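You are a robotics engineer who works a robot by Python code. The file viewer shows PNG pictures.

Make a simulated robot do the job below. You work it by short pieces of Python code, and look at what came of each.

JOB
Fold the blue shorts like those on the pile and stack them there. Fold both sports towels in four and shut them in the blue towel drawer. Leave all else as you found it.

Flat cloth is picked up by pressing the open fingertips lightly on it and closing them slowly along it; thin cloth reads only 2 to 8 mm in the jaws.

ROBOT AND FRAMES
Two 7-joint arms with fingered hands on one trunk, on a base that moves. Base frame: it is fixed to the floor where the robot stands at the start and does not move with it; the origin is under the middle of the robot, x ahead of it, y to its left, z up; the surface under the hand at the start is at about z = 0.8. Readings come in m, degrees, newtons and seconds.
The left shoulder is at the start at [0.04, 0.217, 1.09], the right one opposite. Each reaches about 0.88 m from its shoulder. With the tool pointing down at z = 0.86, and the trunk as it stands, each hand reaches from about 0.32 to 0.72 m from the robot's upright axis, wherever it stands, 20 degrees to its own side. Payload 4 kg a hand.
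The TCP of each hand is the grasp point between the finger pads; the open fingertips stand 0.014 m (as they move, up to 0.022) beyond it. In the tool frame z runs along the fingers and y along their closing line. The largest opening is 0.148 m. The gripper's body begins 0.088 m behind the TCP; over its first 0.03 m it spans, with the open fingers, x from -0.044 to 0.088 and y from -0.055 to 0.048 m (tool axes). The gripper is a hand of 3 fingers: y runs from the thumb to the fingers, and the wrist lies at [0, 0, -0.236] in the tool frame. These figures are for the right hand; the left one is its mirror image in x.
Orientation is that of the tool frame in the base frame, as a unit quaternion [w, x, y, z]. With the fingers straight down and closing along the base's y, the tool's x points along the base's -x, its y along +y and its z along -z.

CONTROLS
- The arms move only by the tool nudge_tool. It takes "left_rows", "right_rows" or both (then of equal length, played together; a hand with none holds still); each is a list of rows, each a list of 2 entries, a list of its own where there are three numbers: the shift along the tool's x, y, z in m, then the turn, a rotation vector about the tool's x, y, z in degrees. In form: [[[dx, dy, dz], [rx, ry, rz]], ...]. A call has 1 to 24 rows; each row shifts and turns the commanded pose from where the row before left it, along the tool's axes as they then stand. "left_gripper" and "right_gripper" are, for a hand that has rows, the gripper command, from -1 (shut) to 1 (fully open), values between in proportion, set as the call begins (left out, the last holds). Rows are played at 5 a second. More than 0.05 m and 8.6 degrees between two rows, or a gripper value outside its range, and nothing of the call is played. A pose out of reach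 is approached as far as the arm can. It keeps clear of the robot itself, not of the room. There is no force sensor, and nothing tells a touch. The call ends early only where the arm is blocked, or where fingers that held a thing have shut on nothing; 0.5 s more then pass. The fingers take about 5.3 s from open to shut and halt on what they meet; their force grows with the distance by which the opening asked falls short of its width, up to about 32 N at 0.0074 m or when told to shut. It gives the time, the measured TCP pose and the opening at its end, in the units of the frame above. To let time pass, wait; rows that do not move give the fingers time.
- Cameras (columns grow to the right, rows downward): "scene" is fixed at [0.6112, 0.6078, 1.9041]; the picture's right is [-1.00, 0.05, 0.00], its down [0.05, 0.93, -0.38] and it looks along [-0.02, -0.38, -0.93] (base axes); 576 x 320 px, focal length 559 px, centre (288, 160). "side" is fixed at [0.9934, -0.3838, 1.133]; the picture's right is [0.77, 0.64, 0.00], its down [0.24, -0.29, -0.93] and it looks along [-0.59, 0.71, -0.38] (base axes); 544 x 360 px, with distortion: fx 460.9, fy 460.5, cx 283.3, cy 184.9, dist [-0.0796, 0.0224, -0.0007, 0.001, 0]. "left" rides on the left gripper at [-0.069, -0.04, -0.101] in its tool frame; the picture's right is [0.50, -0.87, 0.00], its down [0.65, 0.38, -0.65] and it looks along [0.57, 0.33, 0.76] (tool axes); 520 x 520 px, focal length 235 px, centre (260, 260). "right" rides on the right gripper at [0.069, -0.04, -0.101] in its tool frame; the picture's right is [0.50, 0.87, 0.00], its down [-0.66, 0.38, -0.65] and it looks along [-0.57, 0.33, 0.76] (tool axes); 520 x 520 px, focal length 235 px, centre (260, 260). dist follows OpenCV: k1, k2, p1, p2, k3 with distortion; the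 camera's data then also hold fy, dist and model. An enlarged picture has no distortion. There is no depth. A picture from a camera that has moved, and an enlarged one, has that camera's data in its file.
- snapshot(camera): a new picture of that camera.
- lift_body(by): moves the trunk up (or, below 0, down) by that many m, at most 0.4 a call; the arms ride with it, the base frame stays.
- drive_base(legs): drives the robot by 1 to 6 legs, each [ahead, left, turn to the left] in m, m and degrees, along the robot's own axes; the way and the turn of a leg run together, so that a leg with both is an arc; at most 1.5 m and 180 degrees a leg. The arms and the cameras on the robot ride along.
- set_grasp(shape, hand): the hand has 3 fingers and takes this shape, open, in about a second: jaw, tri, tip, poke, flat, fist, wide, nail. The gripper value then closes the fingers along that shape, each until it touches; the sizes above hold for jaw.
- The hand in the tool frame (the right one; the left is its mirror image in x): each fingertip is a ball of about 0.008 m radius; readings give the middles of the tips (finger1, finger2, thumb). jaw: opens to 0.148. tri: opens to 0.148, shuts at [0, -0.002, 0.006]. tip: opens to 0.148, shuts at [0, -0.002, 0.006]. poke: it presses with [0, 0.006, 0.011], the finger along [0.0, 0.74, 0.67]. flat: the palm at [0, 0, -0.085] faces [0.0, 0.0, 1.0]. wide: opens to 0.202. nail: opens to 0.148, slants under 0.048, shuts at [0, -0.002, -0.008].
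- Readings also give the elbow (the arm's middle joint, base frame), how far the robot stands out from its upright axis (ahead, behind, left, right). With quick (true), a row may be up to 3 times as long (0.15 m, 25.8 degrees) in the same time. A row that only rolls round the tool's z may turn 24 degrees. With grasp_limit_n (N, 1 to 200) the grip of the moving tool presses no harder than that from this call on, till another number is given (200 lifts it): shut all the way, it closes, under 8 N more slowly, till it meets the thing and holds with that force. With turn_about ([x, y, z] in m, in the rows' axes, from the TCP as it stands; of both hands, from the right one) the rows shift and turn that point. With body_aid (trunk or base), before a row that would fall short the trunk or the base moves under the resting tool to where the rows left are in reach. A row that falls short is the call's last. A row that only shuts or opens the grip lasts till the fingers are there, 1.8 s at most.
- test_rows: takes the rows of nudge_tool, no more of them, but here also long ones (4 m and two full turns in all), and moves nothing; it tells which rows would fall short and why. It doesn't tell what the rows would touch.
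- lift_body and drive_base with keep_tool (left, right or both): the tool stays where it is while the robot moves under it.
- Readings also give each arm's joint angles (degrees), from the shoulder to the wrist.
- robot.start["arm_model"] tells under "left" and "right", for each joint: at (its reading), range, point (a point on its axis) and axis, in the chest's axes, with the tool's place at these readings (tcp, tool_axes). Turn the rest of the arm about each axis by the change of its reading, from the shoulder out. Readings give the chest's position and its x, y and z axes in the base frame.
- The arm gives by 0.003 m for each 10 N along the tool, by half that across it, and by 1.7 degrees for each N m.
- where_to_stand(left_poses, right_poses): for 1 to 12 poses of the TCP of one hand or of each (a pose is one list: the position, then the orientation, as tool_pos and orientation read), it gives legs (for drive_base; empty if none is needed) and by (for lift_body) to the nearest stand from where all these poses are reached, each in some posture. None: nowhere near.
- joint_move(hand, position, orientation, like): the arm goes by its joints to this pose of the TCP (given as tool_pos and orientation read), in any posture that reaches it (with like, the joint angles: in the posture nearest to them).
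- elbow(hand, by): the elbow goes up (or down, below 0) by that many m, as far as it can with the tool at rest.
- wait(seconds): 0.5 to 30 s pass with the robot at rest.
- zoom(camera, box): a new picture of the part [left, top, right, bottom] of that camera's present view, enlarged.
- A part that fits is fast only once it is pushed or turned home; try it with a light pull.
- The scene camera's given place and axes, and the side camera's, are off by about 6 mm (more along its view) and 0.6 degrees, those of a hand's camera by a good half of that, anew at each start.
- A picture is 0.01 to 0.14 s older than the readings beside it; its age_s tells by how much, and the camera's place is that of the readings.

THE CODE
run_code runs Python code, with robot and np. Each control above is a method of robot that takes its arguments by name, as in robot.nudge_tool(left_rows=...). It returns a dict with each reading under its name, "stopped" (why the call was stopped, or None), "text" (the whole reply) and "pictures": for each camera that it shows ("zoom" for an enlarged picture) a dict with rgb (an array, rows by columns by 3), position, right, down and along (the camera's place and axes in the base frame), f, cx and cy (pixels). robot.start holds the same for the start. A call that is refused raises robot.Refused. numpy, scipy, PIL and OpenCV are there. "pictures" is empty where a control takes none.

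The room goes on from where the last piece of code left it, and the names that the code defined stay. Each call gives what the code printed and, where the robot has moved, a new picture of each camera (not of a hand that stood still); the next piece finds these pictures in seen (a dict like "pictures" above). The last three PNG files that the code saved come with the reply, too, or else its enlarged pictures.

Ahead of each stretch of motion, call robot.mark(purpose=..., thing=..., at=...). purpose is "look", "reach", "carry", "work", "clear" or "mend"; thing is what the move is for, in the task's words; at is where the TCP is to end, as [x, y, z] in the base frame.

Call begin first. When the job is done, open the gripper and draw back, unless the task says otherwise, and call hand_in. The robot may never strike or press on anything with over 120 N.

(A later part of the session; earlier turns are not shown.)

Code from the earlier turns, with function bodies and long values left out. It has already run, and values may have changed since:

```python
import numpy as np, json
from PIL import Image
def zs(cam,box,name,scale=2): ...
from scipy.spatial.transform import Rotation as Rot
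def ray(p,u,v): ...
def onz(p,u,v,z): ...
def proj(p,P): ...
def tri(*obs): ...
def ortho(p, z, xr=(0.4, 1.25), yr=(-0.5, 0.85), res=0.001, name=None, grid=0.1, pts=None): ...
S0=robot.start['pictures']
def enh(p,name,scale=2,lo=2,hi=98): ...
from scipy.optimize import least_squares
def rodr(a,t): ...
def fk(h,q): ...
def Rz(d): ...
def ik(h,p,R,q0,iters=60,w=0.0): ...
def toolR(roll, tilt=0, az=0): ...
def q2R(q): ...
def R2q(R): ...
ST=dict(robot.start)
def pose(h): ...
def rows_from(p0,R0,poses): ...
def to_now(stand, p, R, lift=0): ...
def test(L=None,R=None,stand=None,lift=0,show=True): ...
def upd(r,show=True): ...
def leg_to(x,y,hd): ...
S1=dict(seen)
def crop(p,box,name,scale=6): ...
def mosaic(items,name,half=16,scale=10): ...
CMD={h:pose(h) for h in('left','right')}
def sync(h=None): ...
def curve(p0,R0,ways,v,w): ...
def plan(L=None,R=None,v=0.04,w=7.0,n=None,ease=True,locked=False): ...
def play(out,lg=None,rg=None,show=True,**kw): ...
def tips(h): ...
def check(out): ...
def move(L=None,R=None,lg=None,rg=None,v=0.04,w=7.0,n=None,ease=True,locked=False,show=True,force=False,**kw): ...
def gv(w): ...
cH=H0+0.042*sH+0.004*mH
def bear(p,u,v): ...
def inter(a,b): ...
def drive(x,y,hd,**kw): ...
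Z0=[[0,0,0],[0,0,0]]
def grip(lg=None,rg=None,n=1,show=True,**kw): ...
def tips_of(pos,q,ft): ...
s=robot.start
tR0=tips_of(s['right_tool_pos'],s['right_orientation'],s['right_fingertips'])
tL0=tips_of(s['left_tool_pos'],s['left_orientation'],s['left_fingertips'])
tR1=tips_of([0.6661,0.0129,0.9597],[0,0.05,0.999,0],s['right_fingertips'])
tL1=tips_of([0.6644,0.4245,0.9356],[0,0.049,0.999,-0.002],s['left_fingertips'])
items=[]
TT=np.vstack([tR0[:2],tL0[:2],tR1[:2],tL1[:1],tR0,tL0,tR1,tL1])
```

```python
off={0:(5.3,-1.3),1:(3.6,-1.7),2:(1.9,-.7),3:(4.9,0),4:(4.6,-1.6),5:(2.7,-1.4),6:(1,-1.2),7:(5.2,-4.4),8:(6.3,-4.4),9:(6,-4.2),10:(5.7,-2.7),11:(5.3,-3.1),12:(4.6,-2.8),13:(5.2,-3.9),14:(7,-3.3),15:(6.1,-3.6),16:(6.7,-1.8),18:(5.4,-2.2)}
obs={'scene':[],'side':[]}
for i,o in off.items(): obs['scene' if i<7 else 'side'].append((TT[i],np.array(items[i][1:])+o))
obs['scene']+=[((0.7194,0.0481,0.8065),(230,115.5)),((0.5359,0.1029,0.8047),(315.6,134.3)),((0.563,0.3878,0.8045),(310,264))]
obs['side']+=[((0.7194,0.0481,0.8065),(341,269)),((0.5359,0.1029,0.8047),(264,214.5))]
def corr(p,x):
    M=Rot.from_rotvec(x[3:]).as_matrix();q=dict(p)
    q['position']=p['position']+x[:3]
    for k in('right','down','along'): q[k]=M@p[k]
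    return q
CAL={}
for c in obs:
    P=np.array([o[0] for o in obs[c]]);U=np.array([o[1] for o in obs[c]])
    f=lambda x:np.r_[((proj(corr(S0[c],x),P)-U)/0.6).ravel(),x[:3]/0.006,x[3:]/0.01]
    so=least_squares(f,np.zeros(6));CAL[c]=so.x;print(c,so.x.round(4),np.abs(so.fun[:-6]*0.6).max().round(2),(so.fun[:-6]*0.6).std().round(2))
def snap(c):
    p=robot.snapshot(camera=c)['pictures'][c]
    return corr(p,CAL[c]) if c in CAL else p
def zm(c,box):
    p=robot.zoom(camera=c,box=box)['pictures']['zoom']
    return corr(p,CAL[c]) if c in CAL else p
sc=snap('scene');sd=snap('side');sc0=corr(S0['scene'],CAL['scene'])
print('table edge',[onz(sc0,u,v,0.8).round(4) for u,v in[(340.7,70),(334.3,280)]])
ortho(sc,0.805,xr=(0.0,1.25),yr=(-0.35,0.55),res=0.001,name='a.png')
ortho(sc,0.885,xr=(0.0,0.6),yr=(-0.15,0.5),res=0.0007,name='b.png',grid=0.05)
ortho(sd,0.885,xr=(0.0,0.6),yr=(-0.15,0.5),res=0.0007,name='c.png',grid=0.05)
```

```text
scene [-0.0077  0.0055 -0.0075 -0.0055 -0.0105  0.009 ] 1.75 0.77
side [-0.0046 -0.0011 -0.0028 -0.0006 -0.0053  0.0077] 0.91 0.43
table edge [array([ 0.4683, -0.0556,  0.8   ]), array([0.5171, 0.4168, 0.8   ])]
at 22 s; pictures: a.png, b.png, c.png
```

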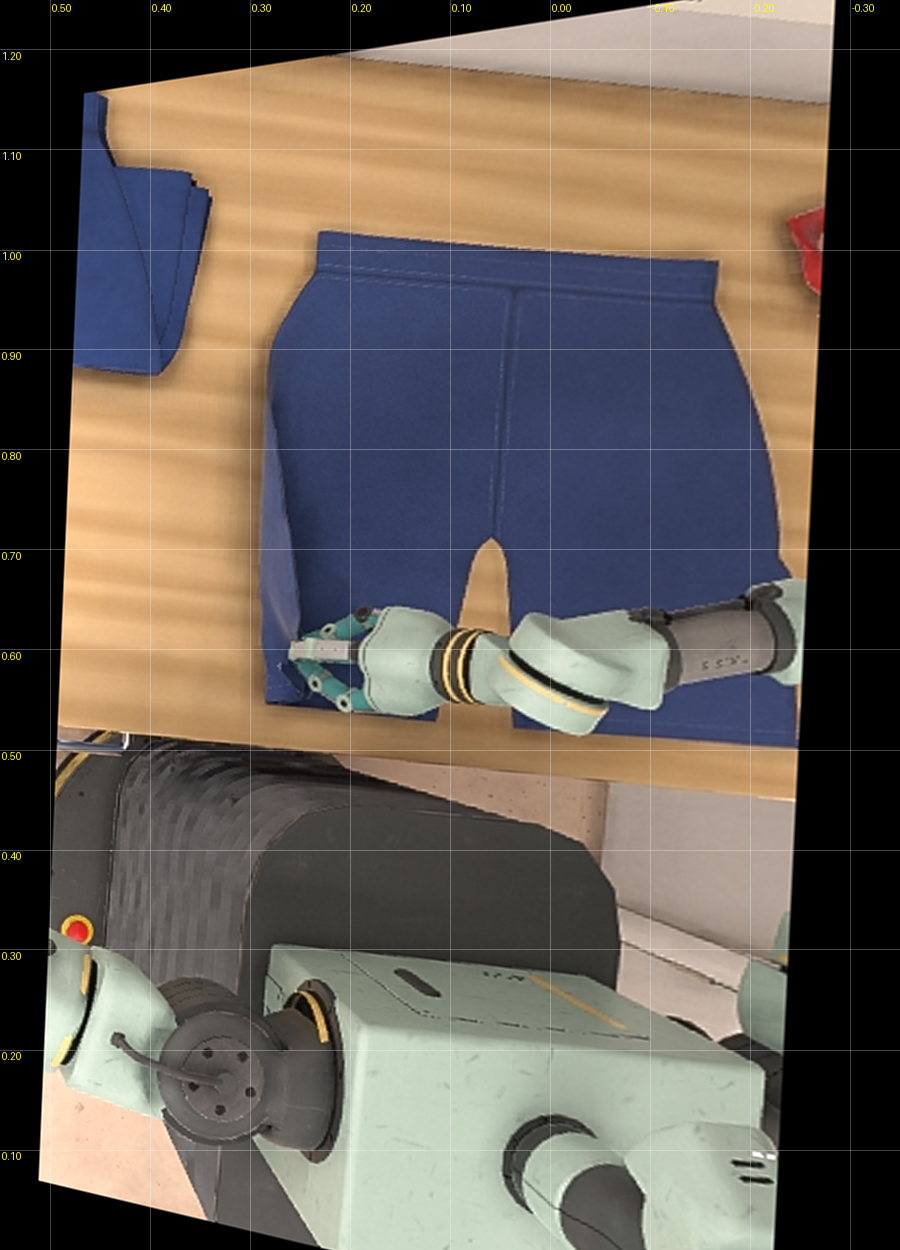

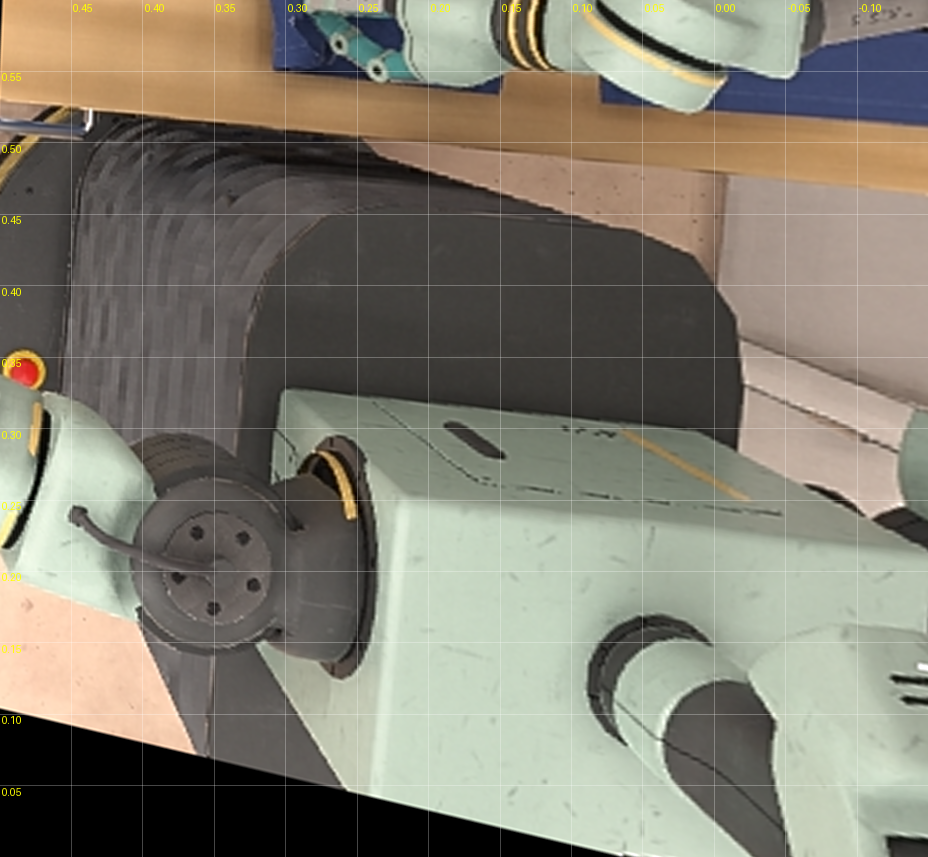

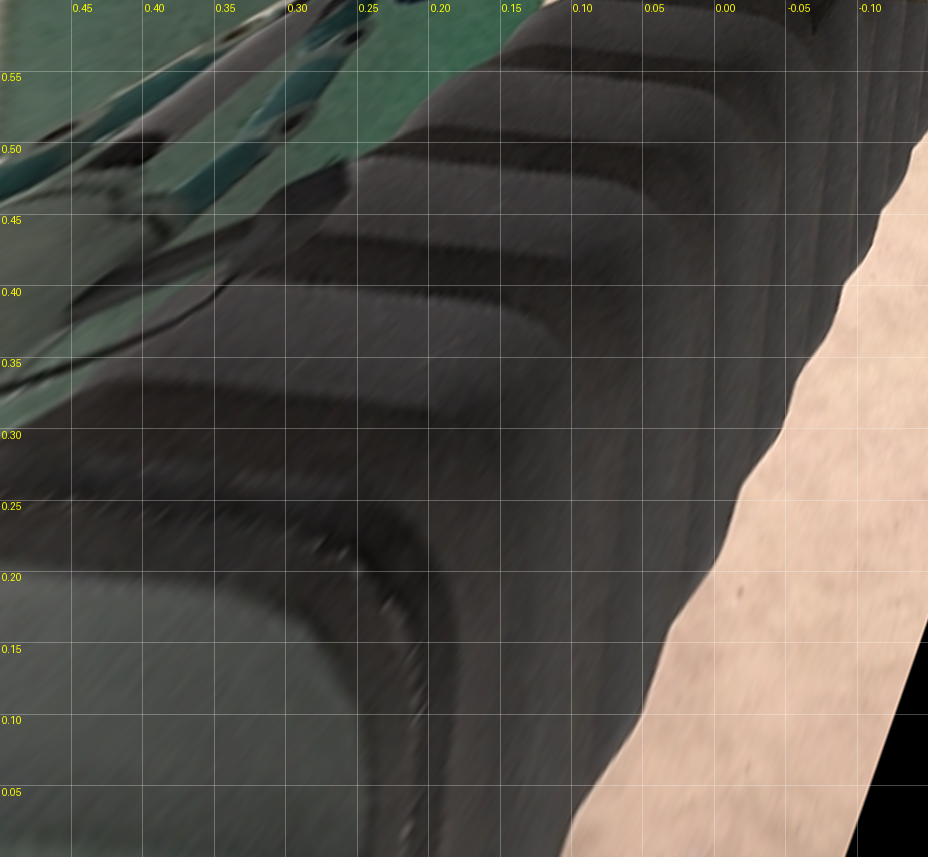

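```python
cW=np.array([0.962,0.243])
st=(0.204,0.12,-24)
hold=CMD['right']
for tl in(0,3,5):
    test(L=[((0.9,0.3,0.95),toolR(165,15,-10)),((cW[0],cW[1],0.86),toolR(165,tl,-10)),((cW[0],cW[1],0.814),toolR(165,tl,-10))],R=[hold]*3,stand=st)
```

```text
every row is in reach
left fingertips at the last pose, as now bent (base frame): [[0.848, 0.508, 0.809], [0.99, 0.516, 0.809], [0.912, 0.635, 0.809]]
right fingertips at the last pose, as now bent (base frame): [[0.557, 0.464, 0.881], [0.56, 0.472, 0.882], [0.573, 0.464, 0.878]]
every row is in reach
left fingertips at the last pose, as now bent (base frame): [[0.849, 0.509, 0.805], [0.99, 0.516, 0.813], [0.912, 0.635, 0.809]]
right fingertips at the last pose, as now bent (base frame): [[0.557, 0.464, 0.881], [0.56, 0.472, 0.882], [0.573, 0.464, 0.878]]
every row is in reach
left fingertips at the last pose, as now bent (base frame): [[0.849, 0.509, 0.802], [0.99, 0.516, 0.815], [0.913, 0.635, 0.81]]
right fingertips at the last pose, as now bent (base frame): [[0.557, 0.464, 0.881], [0.56, 0.472, 0.882], [0.573, 0.464, 0.878]]
at 22 s; pictures: scene, side
```

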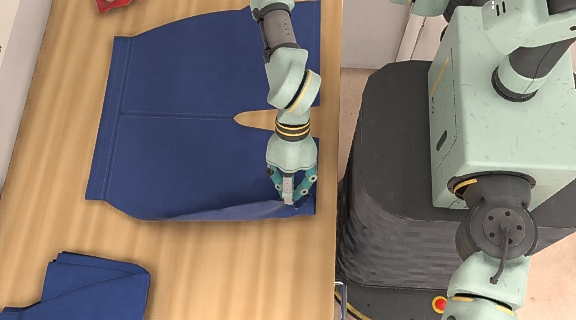

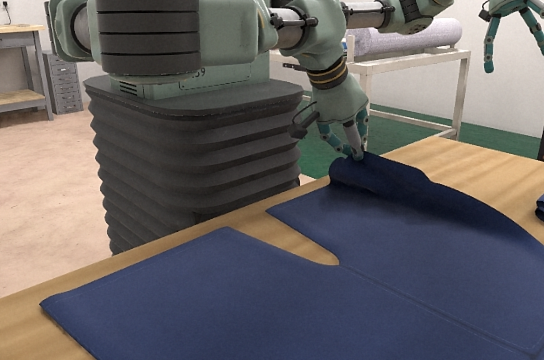

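```python
robot.mark(purpose='reach',thing='blue shorts',at=[cW[0],cW[1],0.82])
r=drive(*st,keep_tool='right')
r=move(L=[((0.92,0.30,0.93),toolR(163,12,-15)),((cW[0],cW[1],0.85),toolR(165,1,-10))],lg=gv(0.052),v=0.025)
ortho(seen['left'],0.806,xr=(0.85,1.1),yr=(0.1,0.35),res=0.0003,name='a.png',grid=0.05,pts=tips('left'))
```

```text
stopped None t 25.6 base [0.2, 0.1213, -23.9] chest z 1.0896
  left [0.843, 0.3525, 1.041] z [ 0.44 -0.24 -0.87] w 0.148 q [84.6, 76.2, -52.2, 104.1, -133.4, 115.2, 76.9] elb [0.57, 0.577, 1.098]
  right [0.5965, 0.2713, 0.8867] z [ 0.05  0.5  -0.87] w 0.0058 q [91.3, -15.1, -90.7, 92.2, -107.8, 69.1, 106.2] elb [0.517, -0.12, 1.098]
stopped None t 29.5 base [0.2001, 0.1213, -23.9] chest z 1.0896
  left [0.9625, 0.2436, 0.8504] z [ 0.02 -0.   -1.  ] w 0.0511 q [84.5, 34.5, -71.4, 38.7, -144.0, 116.0, 62.6] elb [0.69, 0.342, 1.07]
  right [0.5967, 0.2713, 0.8867] z [ 0.05  0.5  -0.87] w 0.0058 q [91.4, -15.2, -90.7, 92.2, -107.8, 69.1, 106.4] elb [0.517, -0.119, 1.098]
  err left [0.5 0.6 0.4] deg 0.3 tips [[0.9302, 0.235, 0.8438], [0.9854, 0.2196, 0.8449], [0.9713, 0.277, 0.8449]]
at 29 s; pictures: scene, left, side, a.png
```

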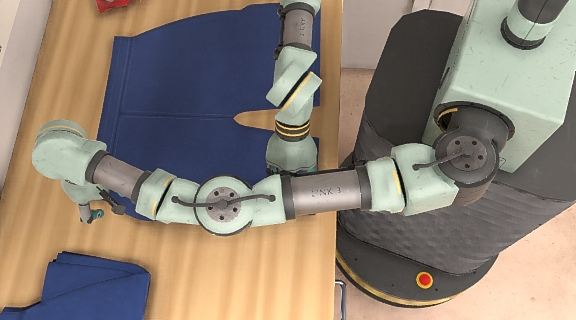

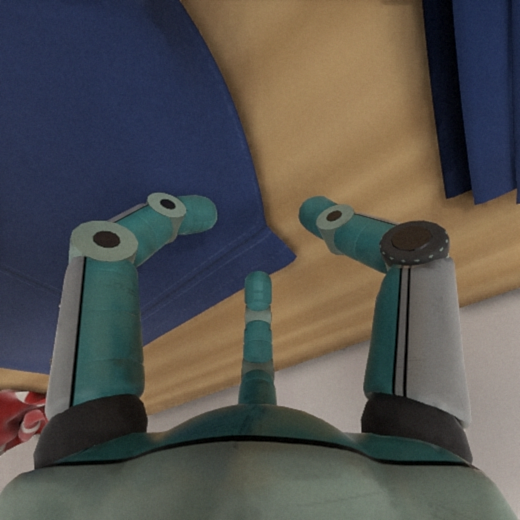

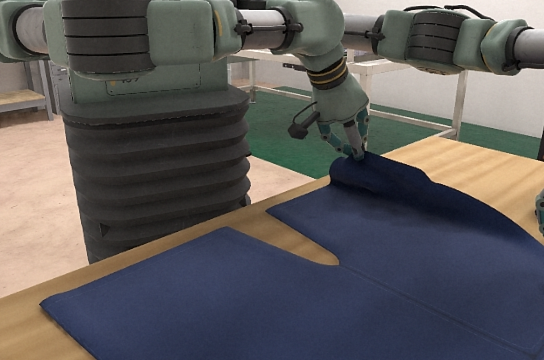

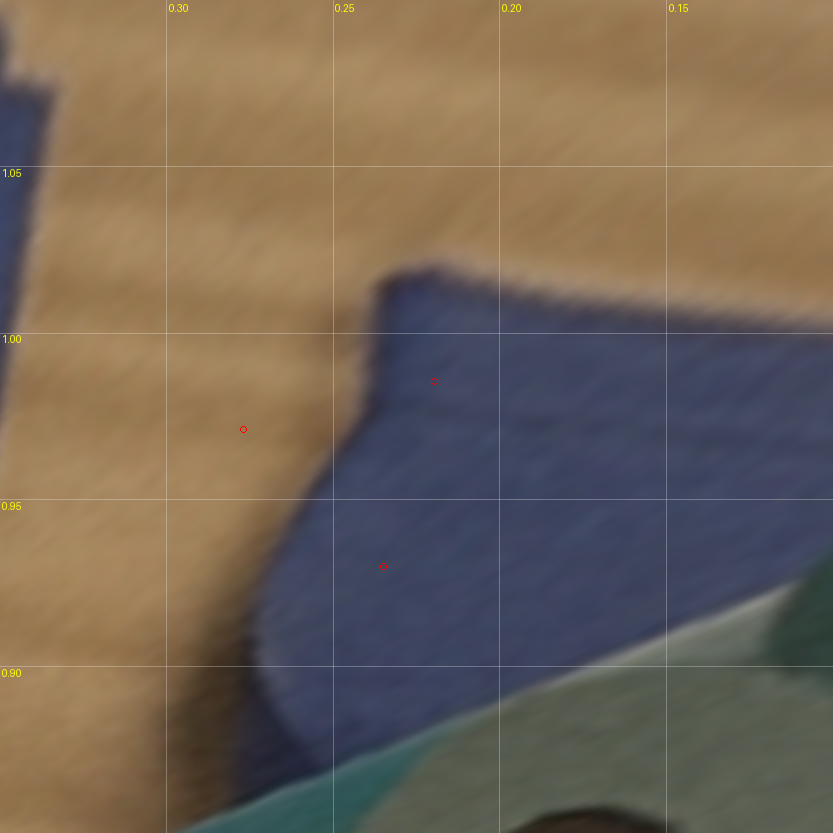

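```python
cW=np.array([0.970,0.243])
robot.mark(purpose='work',thing='blue shorts',at=[cW[0],cW[1],0.814])
r=move(L=[((cW[0],cW[1],0.83),toolR(165,0,-10)),((cW[0],cW[1],0.8143),toolR(165,0,-10))],v=0.01)
r=grip(lg=-1)
p=zs('left',[150,130,370,350],'b.png',1.6)
```

```text
stopped None t 31.0 base [0.2001, 0.1213, -23.9] chest z 1.0896
  left [0.9729, 0.2428, 0.8165] z [ 0. -0. -1.] w 0.0515 q [83.9, 26.7, -70.9, 19.9, -142.4, 109.3, 55.6] elb [0.692, 0.292, 1.064]
  right [0.5965, 0.2711, 0.8869] z [ 0.05  0.5  -0.87] w 0.0058 q [91.3, -15.3, -90.7, 92.1, -107.8, 69.1, 106.3] elb [0.517, -0.119, 1.098]
  err left [ 2.9 -0.2  2.2] deg 0.4 tips [[0.9399, 0.2343, 0.8105], [0.9961, 0.2191, 0.8119], [0.9816, 0.2762, 0.811]]
stopped None t 33.8 base [0.2001, 0.1213, -23.9] chest z 1.0897
  left [0.9728, 0.243, 0.8166] z [ 0.  0. -1.] w 0.0 q [83.8, 26.8, -71.0, 20.3, -142.5, 109.5, 55.9] elb [0.692, 0.294, 1.064]
  right [0.5964, 0.2713, 0.887] z [ 0.05  0.5  -0.87] w 0.0058 q [91.4, -15.2, -90.7, 92.2, -107.8, 69.1, 106.4] elb [0.517, -0.119, 1.098]
  tips left [[-0.0103, 0.0049, 0.006], [0.0129, 0.0054, 0.0044], [0.0007, -0.0005, 0.0049]] err [2.8 0.  2.3]
at 34 s; pictures: scene, left, side, b.png
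```

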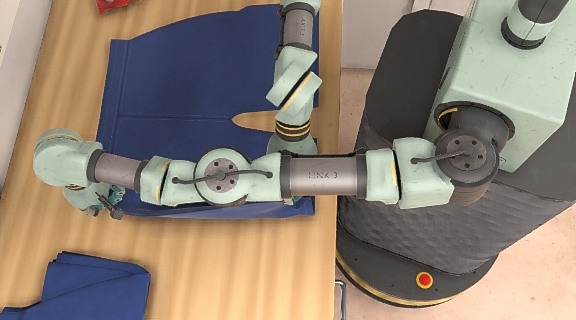

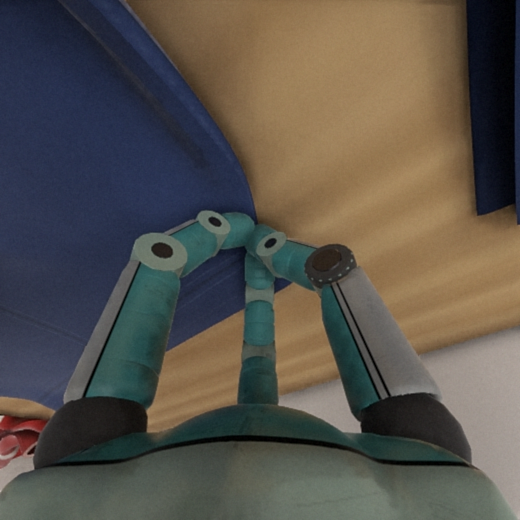

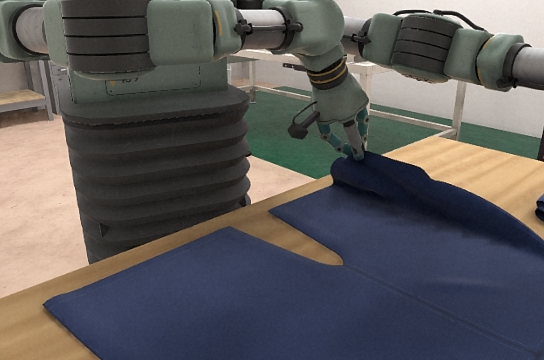

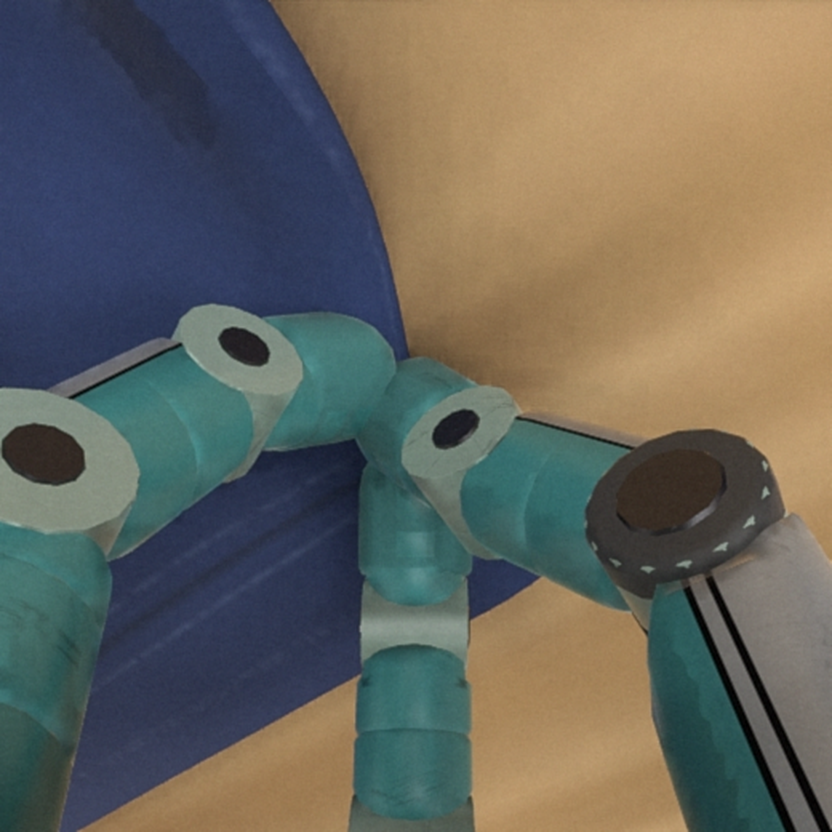

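```python
robot.mark(purpose='mend',thing='blue shorts',at=[0.968,0.25,0.814])
r=move(L=[((0.968,0.246,0.832),toolR(165,-0.5,-10))],n=2,show=False)
r=move(L=[((0.968,0.25,0.832),toolR(165,-1,-10))],lg=gv(0.068),n=10)
print(ST['left_fingertips'])
ortho(snap('left'),0.806,xr=(0.85,1.1),yr=(0.1,0.35),res=0.0003,name='a.png',grid=0.05,pts=tips('left'))
```

```text
STOPPED stopped in row 1 (left hand): the held thing left the tool; the commanded pose is now the measured one
stopped None t 38.0 base [0.2001, 0.1213, -23.9] chest z 1.0896
  left [0.9659, 0.2491, 0.8319] z [-0.01  0.   -1.  ] w 0.0677 q [84.4, 30.8, -72.3, 28.6, -142.8, 113.9, 57.7] elb [0.692, 0.319, 1.067]
  right [0.5967, 0.2713, 0.8867] z [ 0.05  0.5  -0.87] w 0.0058 q [91.4, -15.2, -90.7, 92.2, -107.9, 69.1, 106.4] elb [0.517, -0.119, 1.098]
  err left [-2.1 -0.9 -0.1] deg 0.5 tips [[0.924, 0.2384, 0.8267], [0.9962, 0.219, 0.8264], [0.9772, 0.2901, 0.8255]]
[[-0.0376, 0.0213, 0.0056], [0.0372, 0.0211, 0.0052], [0.0002, -0.0425, 0.0063]]
at 38 s; pictures: scene, left, side, a.png
```

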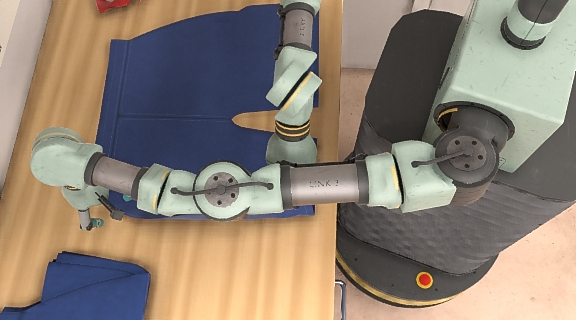

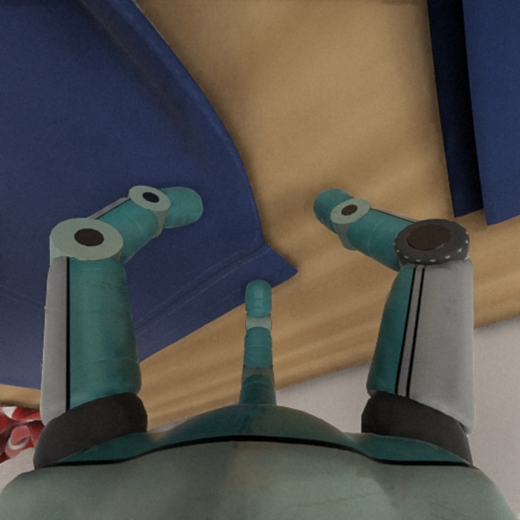

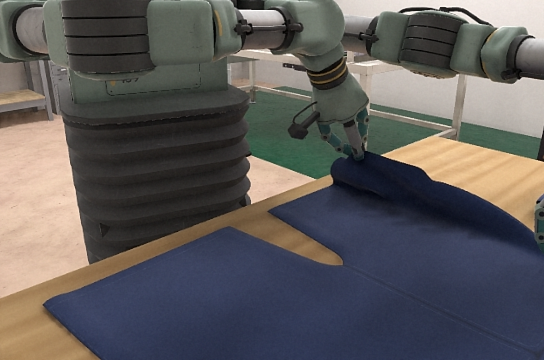

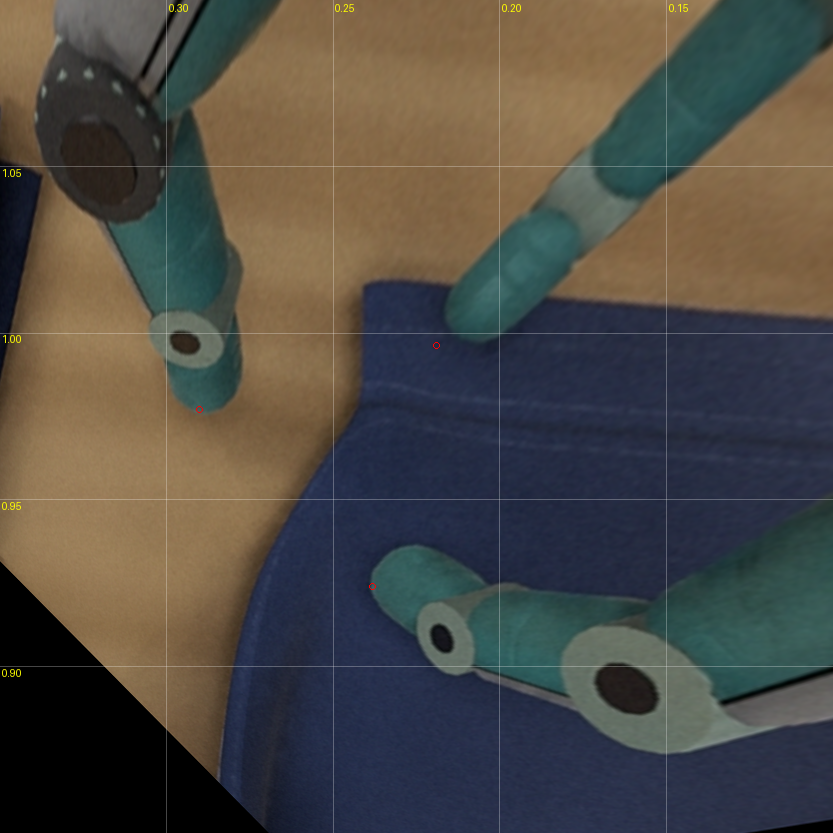

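```python
RW=rodr(np.array([1.,0,0]),np.radians(1.0))@toolR(165,-1,-10)
r=move(L=[((0.970,0.251,0.812),RW)],n=3)
r=grip(lg=gv(0.03))
p=zs('left',[150,130,370,350],'b.png',1.6)
```

```text
stopped None t 38.9 base [0.2001, 0.1213, -23.9] chest z 1.0897
  left [0.9691, 0.2488, 0.8165] z [-0.01  0.01 -1.  ] w 0.0673 q [83.9, 27.2, -72.0, 20.3, -142.4, 110.3, 55.2] elb [0.692, 0.296, 1.064]
  right [0.5958, 0.2708, 0.8873] z [ 0.06  0.5  -0.87] w 0.0058 q [91.3, -15.2, -90.7, 92.1, -107.8, 69.1, 106.3] elb [0.517, -0.119, 1.098]
  err left [-0.9 -2.2  4.5] deg 0.7 tips [[0.9272, 0.2381, 0.8111], [0.9985, 0.2202, 0.8113], [0.9804, 0.2898, 0.8106]]
stopped None t 40.9 base [0.2001, 0.1213, -23.9] chest z 1.0897
  left [0.9691, 0.2493, 0.817] z [-0.01  0.01 -1.  ] w 0.0281 q [84.0, 27.1, -72.1, 20.2, -142.4, 110.5, 55.1] elb [0.692, 0.295, 1.064]
  right [0.5961, 0.2711, 0.8871] z [ 0.05  0.5  -0.87] w 0.0058 q [91.3, -15.3, -90.7, 92.0, -107.8, 69.1, 106.3] elb [0.517, -0.118, 1.098]
  tips left [[-0.0217, 0.0123, 0.0066], [0.0177, 0.01, 0.0059], [-0.0004, -0.0232, 0.0055]] err [-0.9 -1.7  5. ]
at 41 s; pictures: scene, left, side, b.png
```

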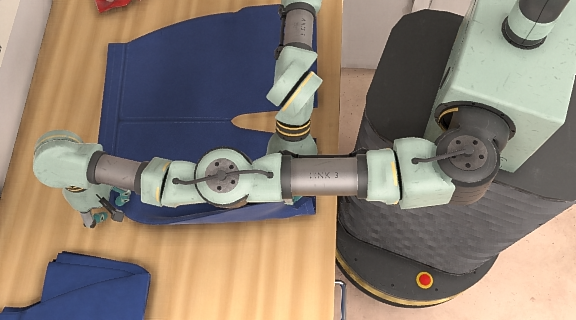

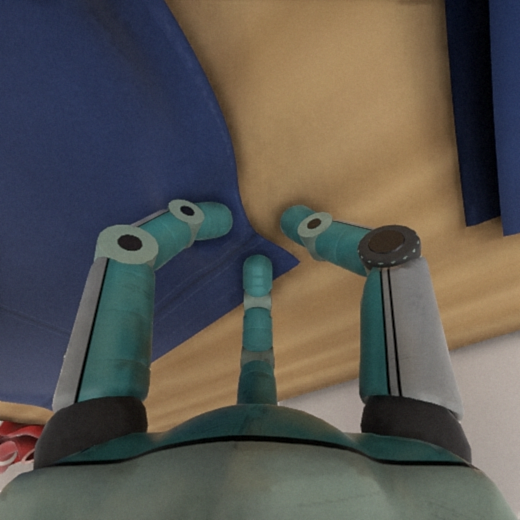

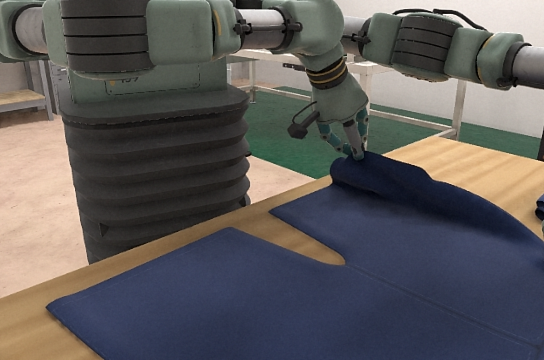

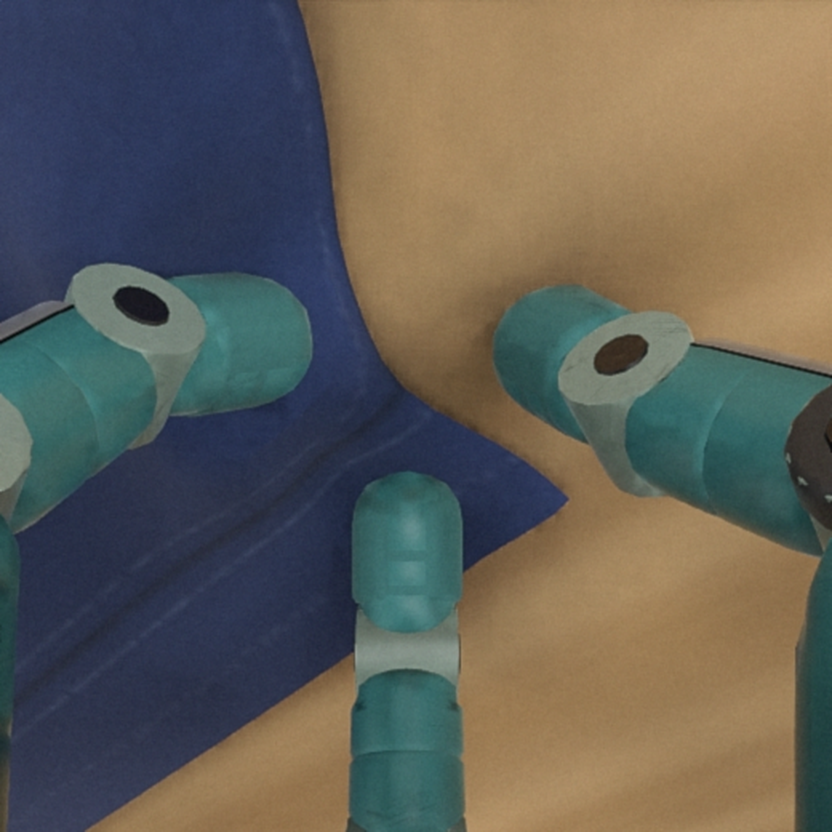

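```python
r=grip(lg=-1)
p=zs('left',[150,130,370,350],'b.png',1.6)
p=zs('scene',[50,150,170,250],'c.png',2)
```

```text
stopped None t 43.4 base [0.2001, 0.1213, -23.9] chest z 1.0896
  left [0.9678, 0.2489, 0.8141] z [-0.02  0.02 -1.  ] w 0.0014 q [83.8, 27.0, -72.2, 20.0, -142.4, 110.6, 55.0] elb [0.692, 0.294, 1.063]
  right [0.5963, 0.2712, 0.887] z [ 0.05  0.5  -0.87] w 0.0058 q [91.3, -15.3, -90.7, 92.1, -107.8, 69.1, 106.3] elb [0.517, -0.118, 1.098]
  tips left [[-0.0086, 0.0045, 0.0042], [0.0093, 0.0048, 0.0032], [0.0005, 0.0044, 0.0021]] err [-2.2 -2.1  2.1]
at 43 s; pictures: scene, left, side, b.png, c.png
```

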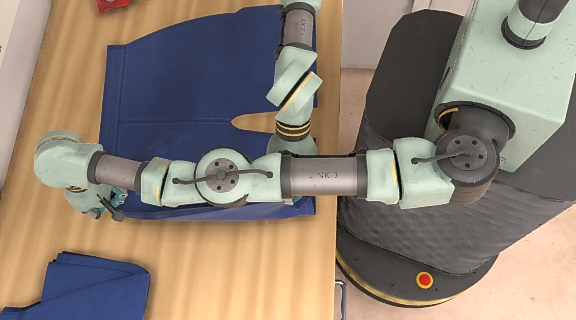

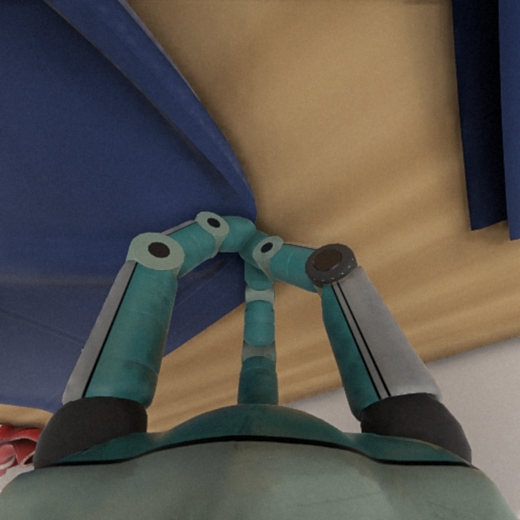

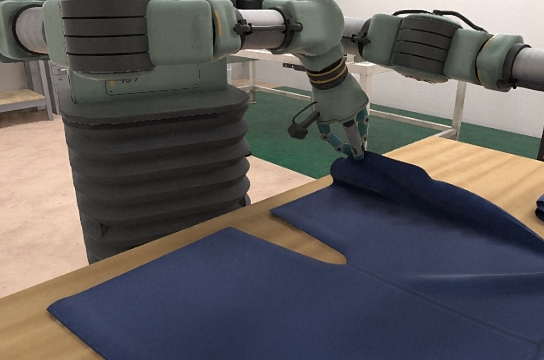

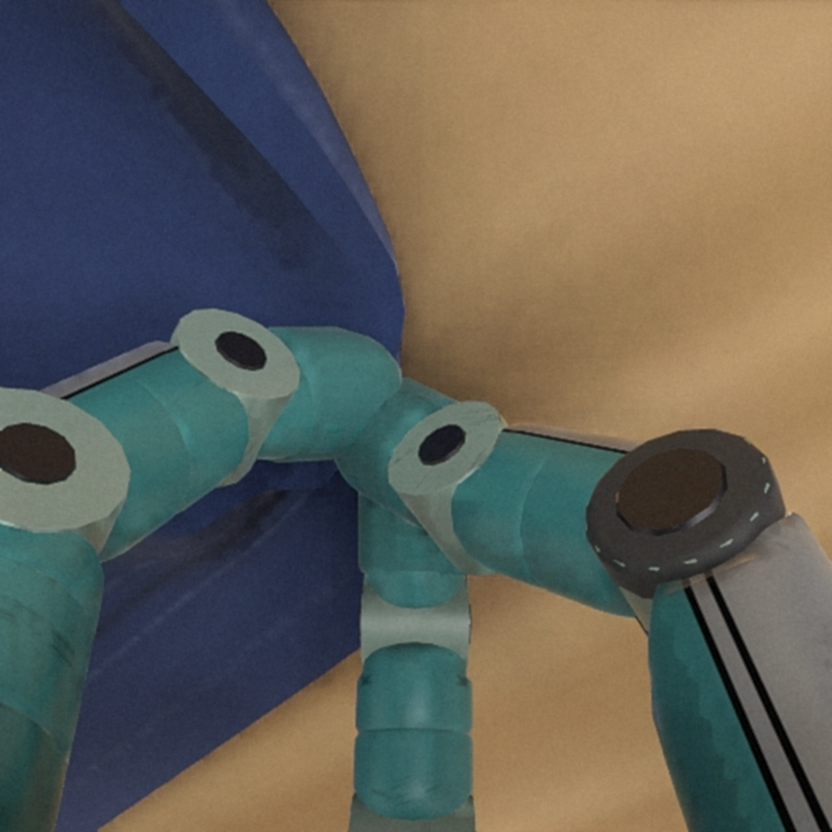

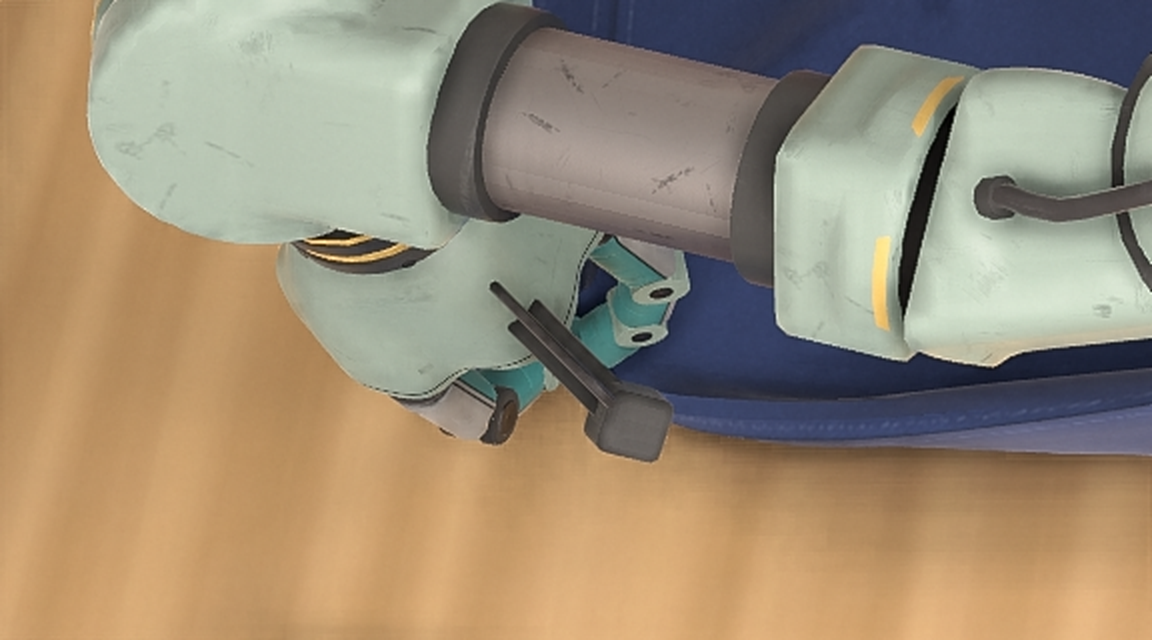

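```python
robot.mark(purpose='work',thing='blue shorts',at=[0.962,0.245,0.85])
r=move(L=[((0.962,0.245,0.85),toolR(165,1,-10))],v=0.01)
print(ST['left_fingertips'])
p=zs('left',[150,130,370,350],'b.png',1.6)
```

```text
STOPPED stopped in row 5 (left hand): the held thing left the tool; the commanded pose is now the measured one
stopped stopped in row 5 (left hand): the held thing left the tool; the commanded pose is now the measured one t 46.0 base [0.2001, 0.1213, -23.9] chest z 1.0896
  left [0.9599, 0.2446, 0.8503] z [ 0.02 -0.   -1.  ] w 0.0014 q [84.8, 35.0, -72.8, 39.4, -142.8, 116.0, 63.1] elb [0.69, 0.345, 1.071]
  right [0.5967, 0.2714, 0.8867] z [ 0.05  0.5  -0.87] w 0.0058 q [91.4, -15.2, -90.7, 92.2, -107.8, 69.1, 106.4] elb [0.517, -0.119, 1.098]
  err left [0. 0. 0.] deg 0.0 tips [[0.9524, 0.2427, 0.8443], [0.9664, 0.2392, 0.8442], [0.9613, 0.252, 0.8459]]
[[-0.0068, 0.0038, 0.0059], [0.0076, 0.0035, 0.0062], [-0.0006, -0.0075, 0.0044]]
at 46 s; pictures: scene, left, side, b.png
```

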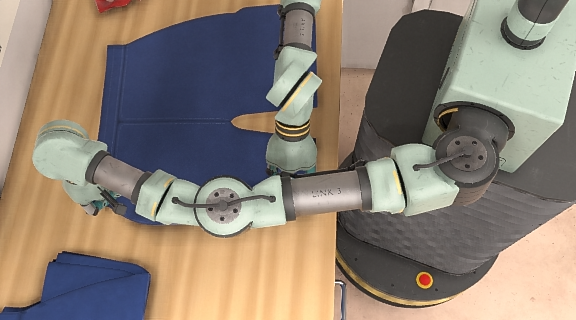

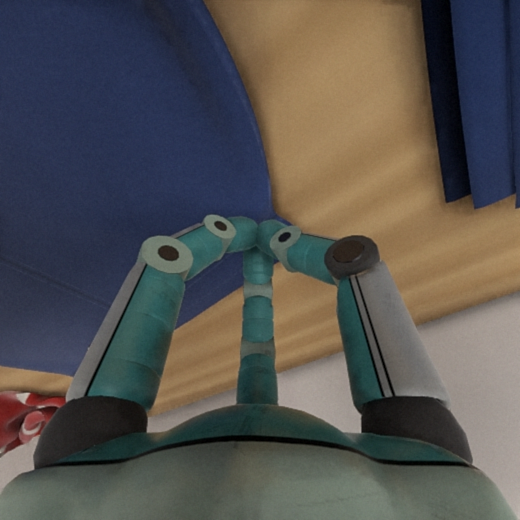

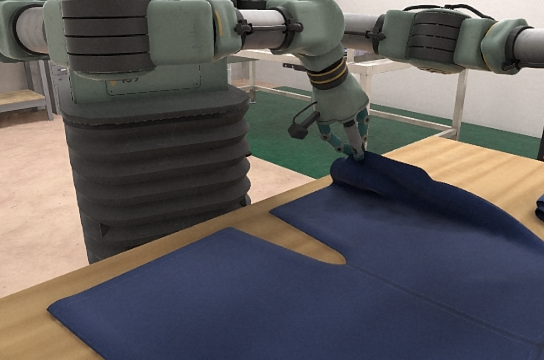

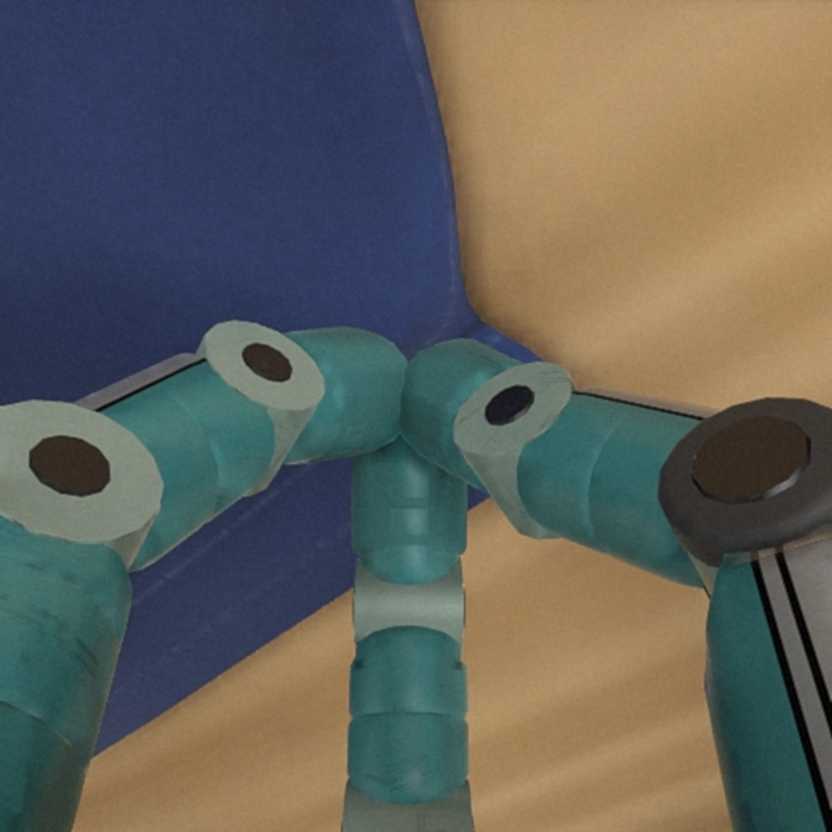

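```python
robot.mark(purpose='mend',thing='blue shorts',at=[0.968,0.25,0.814])
r=move(L=[((0.962,0.252,0.85),toolR(45,0,-10))],lg=gv(0.07),w=8.4,ease=False)
ortho(snap('left'),0.806,xr=(0.85,1.1),yr=(0.1,0.35),res=0.0003,name='a.png',grid=0.05,pts=tips('left'))
```

```text
stopped None t 49.7 base [0.2001, 0.1213, -23.9] chest z 1.0896
  left [0.9624, 0.2524, 0.8507] z [-0. -0. -1.] w 0.0706 q [89.8, 34.2, -89.0, 34.5, -126.3, 109.9, -56.7] elb [0.691, 0.339, 1.09]
  right [0.5967, 0.2713, 0.8867] z [ 0.05  0.5  -0.87] w 0.0058 q [91.4, -15.2, -90.7, 92.2, -107.8, 69.1, 106.4] elb [0.517, -0.119, 1.098]
  err left [0.4 0.4 0.7] deg 0.4 tips [[0.9741, 0.2935, 0.845], [0.9214, 0.2418, 0.8446], [0.992, 0.2214, 0.8445]]
at 50 s; pictures: scene, left, side, a.png
```

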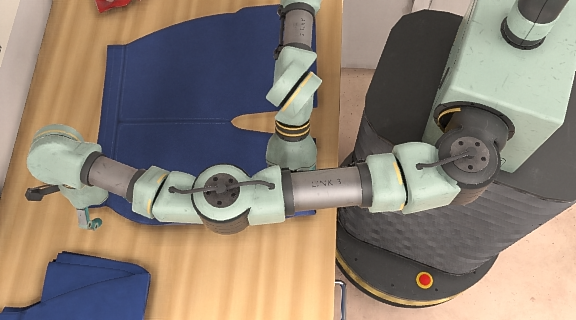

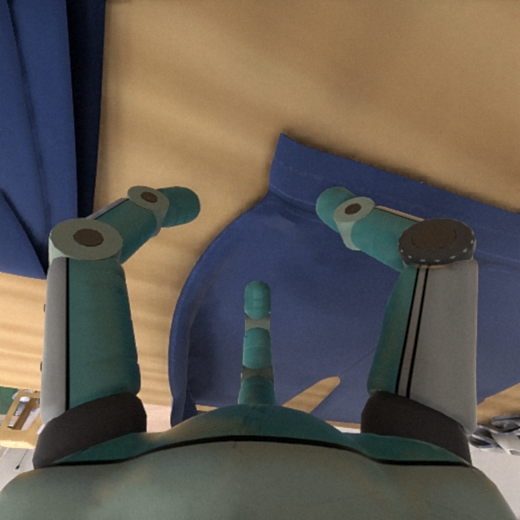

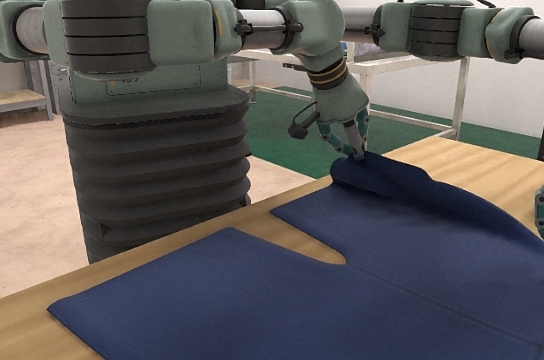

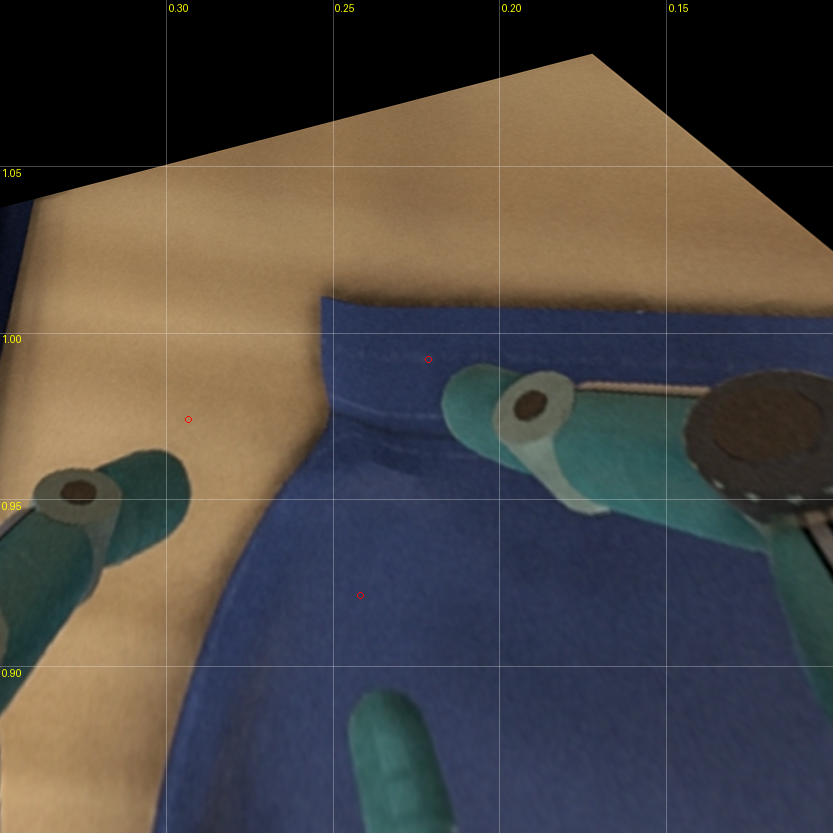

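```python
r=move(L=[((0.965,0.255,0.83),toolR(45,-0.3,-10)),((0.965,0.255,0.813),toolR(45,-0.3,-10))],v=0.01)
r=grip(lg=-1,n=3)
p=zs('left',[150,130,370,350],'b.png',1.6)
```

```text
stopped None t 51.2 base [0.2001, 0.1213, -23.9] chest z 1.0897
  left [0.9655, 0.2546, 0.8161] z [-0.   -0.01 -1.  ] w 0.0706 q [86.2, 32.6, -87.7, 30.0, -124.9, 105.4, -57.3] elb [0.692, 0.3281, 1.07]
  right [0.5964, 0.2712, 0.887] z [ 0.05  0.5  -0.87] w 0.0058 q [91.3, -15.2, -90.7, 92.1, -107.8, 69.1, 106.3] elb [0.517, -0.119, 1.098]
  err left [ 0.5 -0.4  3.1] deg 0.5 tips [[0.9772, 0.2957, 0.8103], [0.9245, 0.2439, 0.8099], [0.9952, 0.2236, 0.8101]]
stopped None t 54.8 base [0.2001, 0.1213, -23.9] chest z 1.0896
  left [0.9648, 0.2539, 0.8145] z [-0.01 -0.   -1.  ] w 0.0166 q [86.0, 32.5, -87.7, 30.1, -124.9, 105.5, -57.3] elb [0.692, 0.328, 1.069]
  right [0.5966, 0.2712, 0.8868] z [ 0.05  0.5  -0.87] w 0.0058 q [91.4, -15.2, -90.7, 92.1, -107.8, 69.1, 106.4] elb [0.517, -0.119, 1.098]
  tips left [[0.0064, 0.0018, 0.0007], [0.0181, 0.0085, 0.0006], [0.0, -0.011, 0.0031]] err [-0.2 -1.1  1.5]
at 55 s; pictures: scene, left, side, b.png
```

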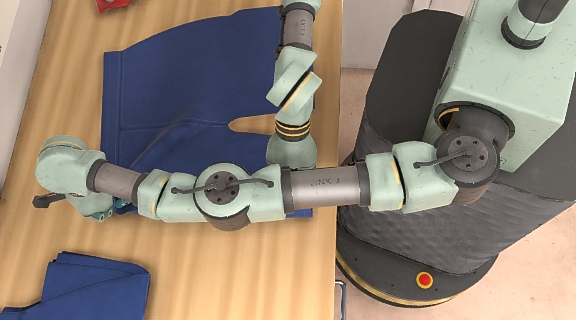

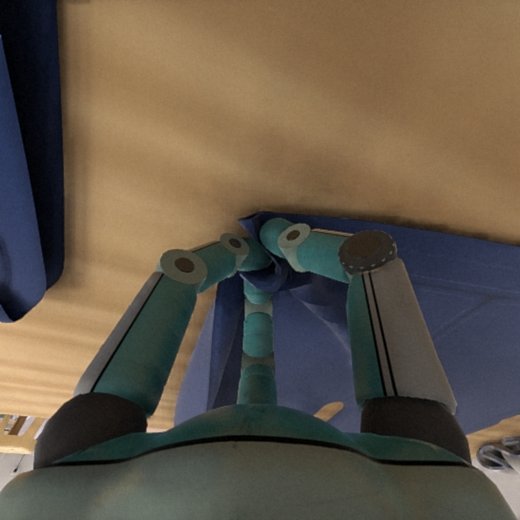

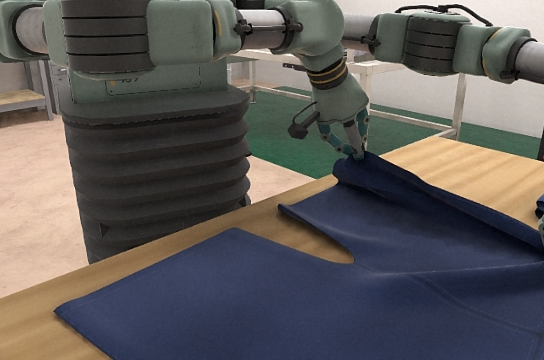

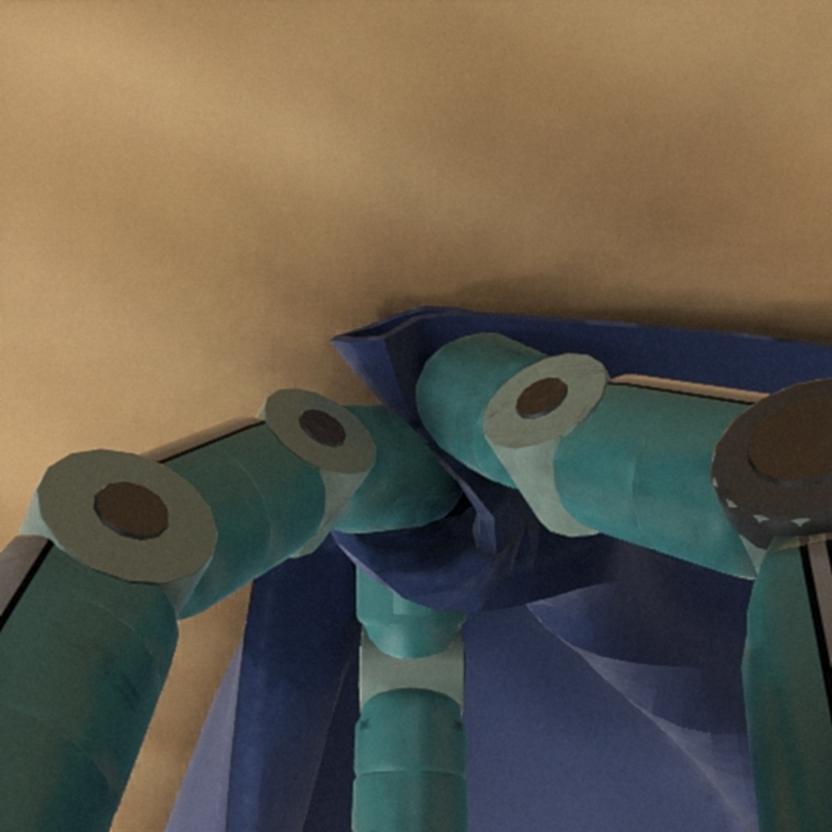

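```python
robot.mark(purpose='work',thing='blue shorts',at=[0.595,0.04,1.06])
Lw=[((0.955,0.25,0.86),toolR(45,2,0)),((0.948,0.195,0.935),toolR(45,6,0)),((0.942,0.09,0.975),toolR(45,14,0))]
Rw=[((0.605,0.235,0.925),toolR(48,34,84)),((0.603,0.15,1.005),toolR(48,42,84)),((0.598,0.04,1.06),toolR(48,50,84))]
r=move(L=Lw,R=Rw,v=0.022,w=5,locked=True)
sc=snap('scene');ortho(sc,0.805,xr=(0.4,1.2),yr=(-0.35,0.5),res=0.001,name='a.png')
```

```text
stopped None t 59.3 base [0.2001, 0.1213, -23.9] chest z 1.0893
  left [0.9413, 0.0903, 0.9756] z [ 0.24 -0.01 -0.97] w 0.0158 q [99.9, 26.2, -86.3, 54.1, -135.6, 113.1, -31.5] elb [0.688, 0.29, 1.151]
  right [0.5978, 0.0392, 1.06] z [ 0.08  0.76 -0.65] w 0.0058 q [91.7, 24.0, -68.2, 105.9, -83.9, 76.9, 79.4] elb [0.417, -0.346, 1.111]
  err left [-0.7  0.3  0.6] deg 0.3 tips [[0.9358, 0.0871, 0.9735], [0.9237, 0.0863, 0.9697], [0.9493, 0.0827, 0.9746]]
  err right [-0.2 -0.8  0. ] deg 0.3 tips [[0.5917, 0.0411, 1.0549], [0.5979, 0.0465, 1.0593], [0.6075, 0.0376, 1.0515]]
at 59 s; pictures: scene, right, left, side, a.png
```

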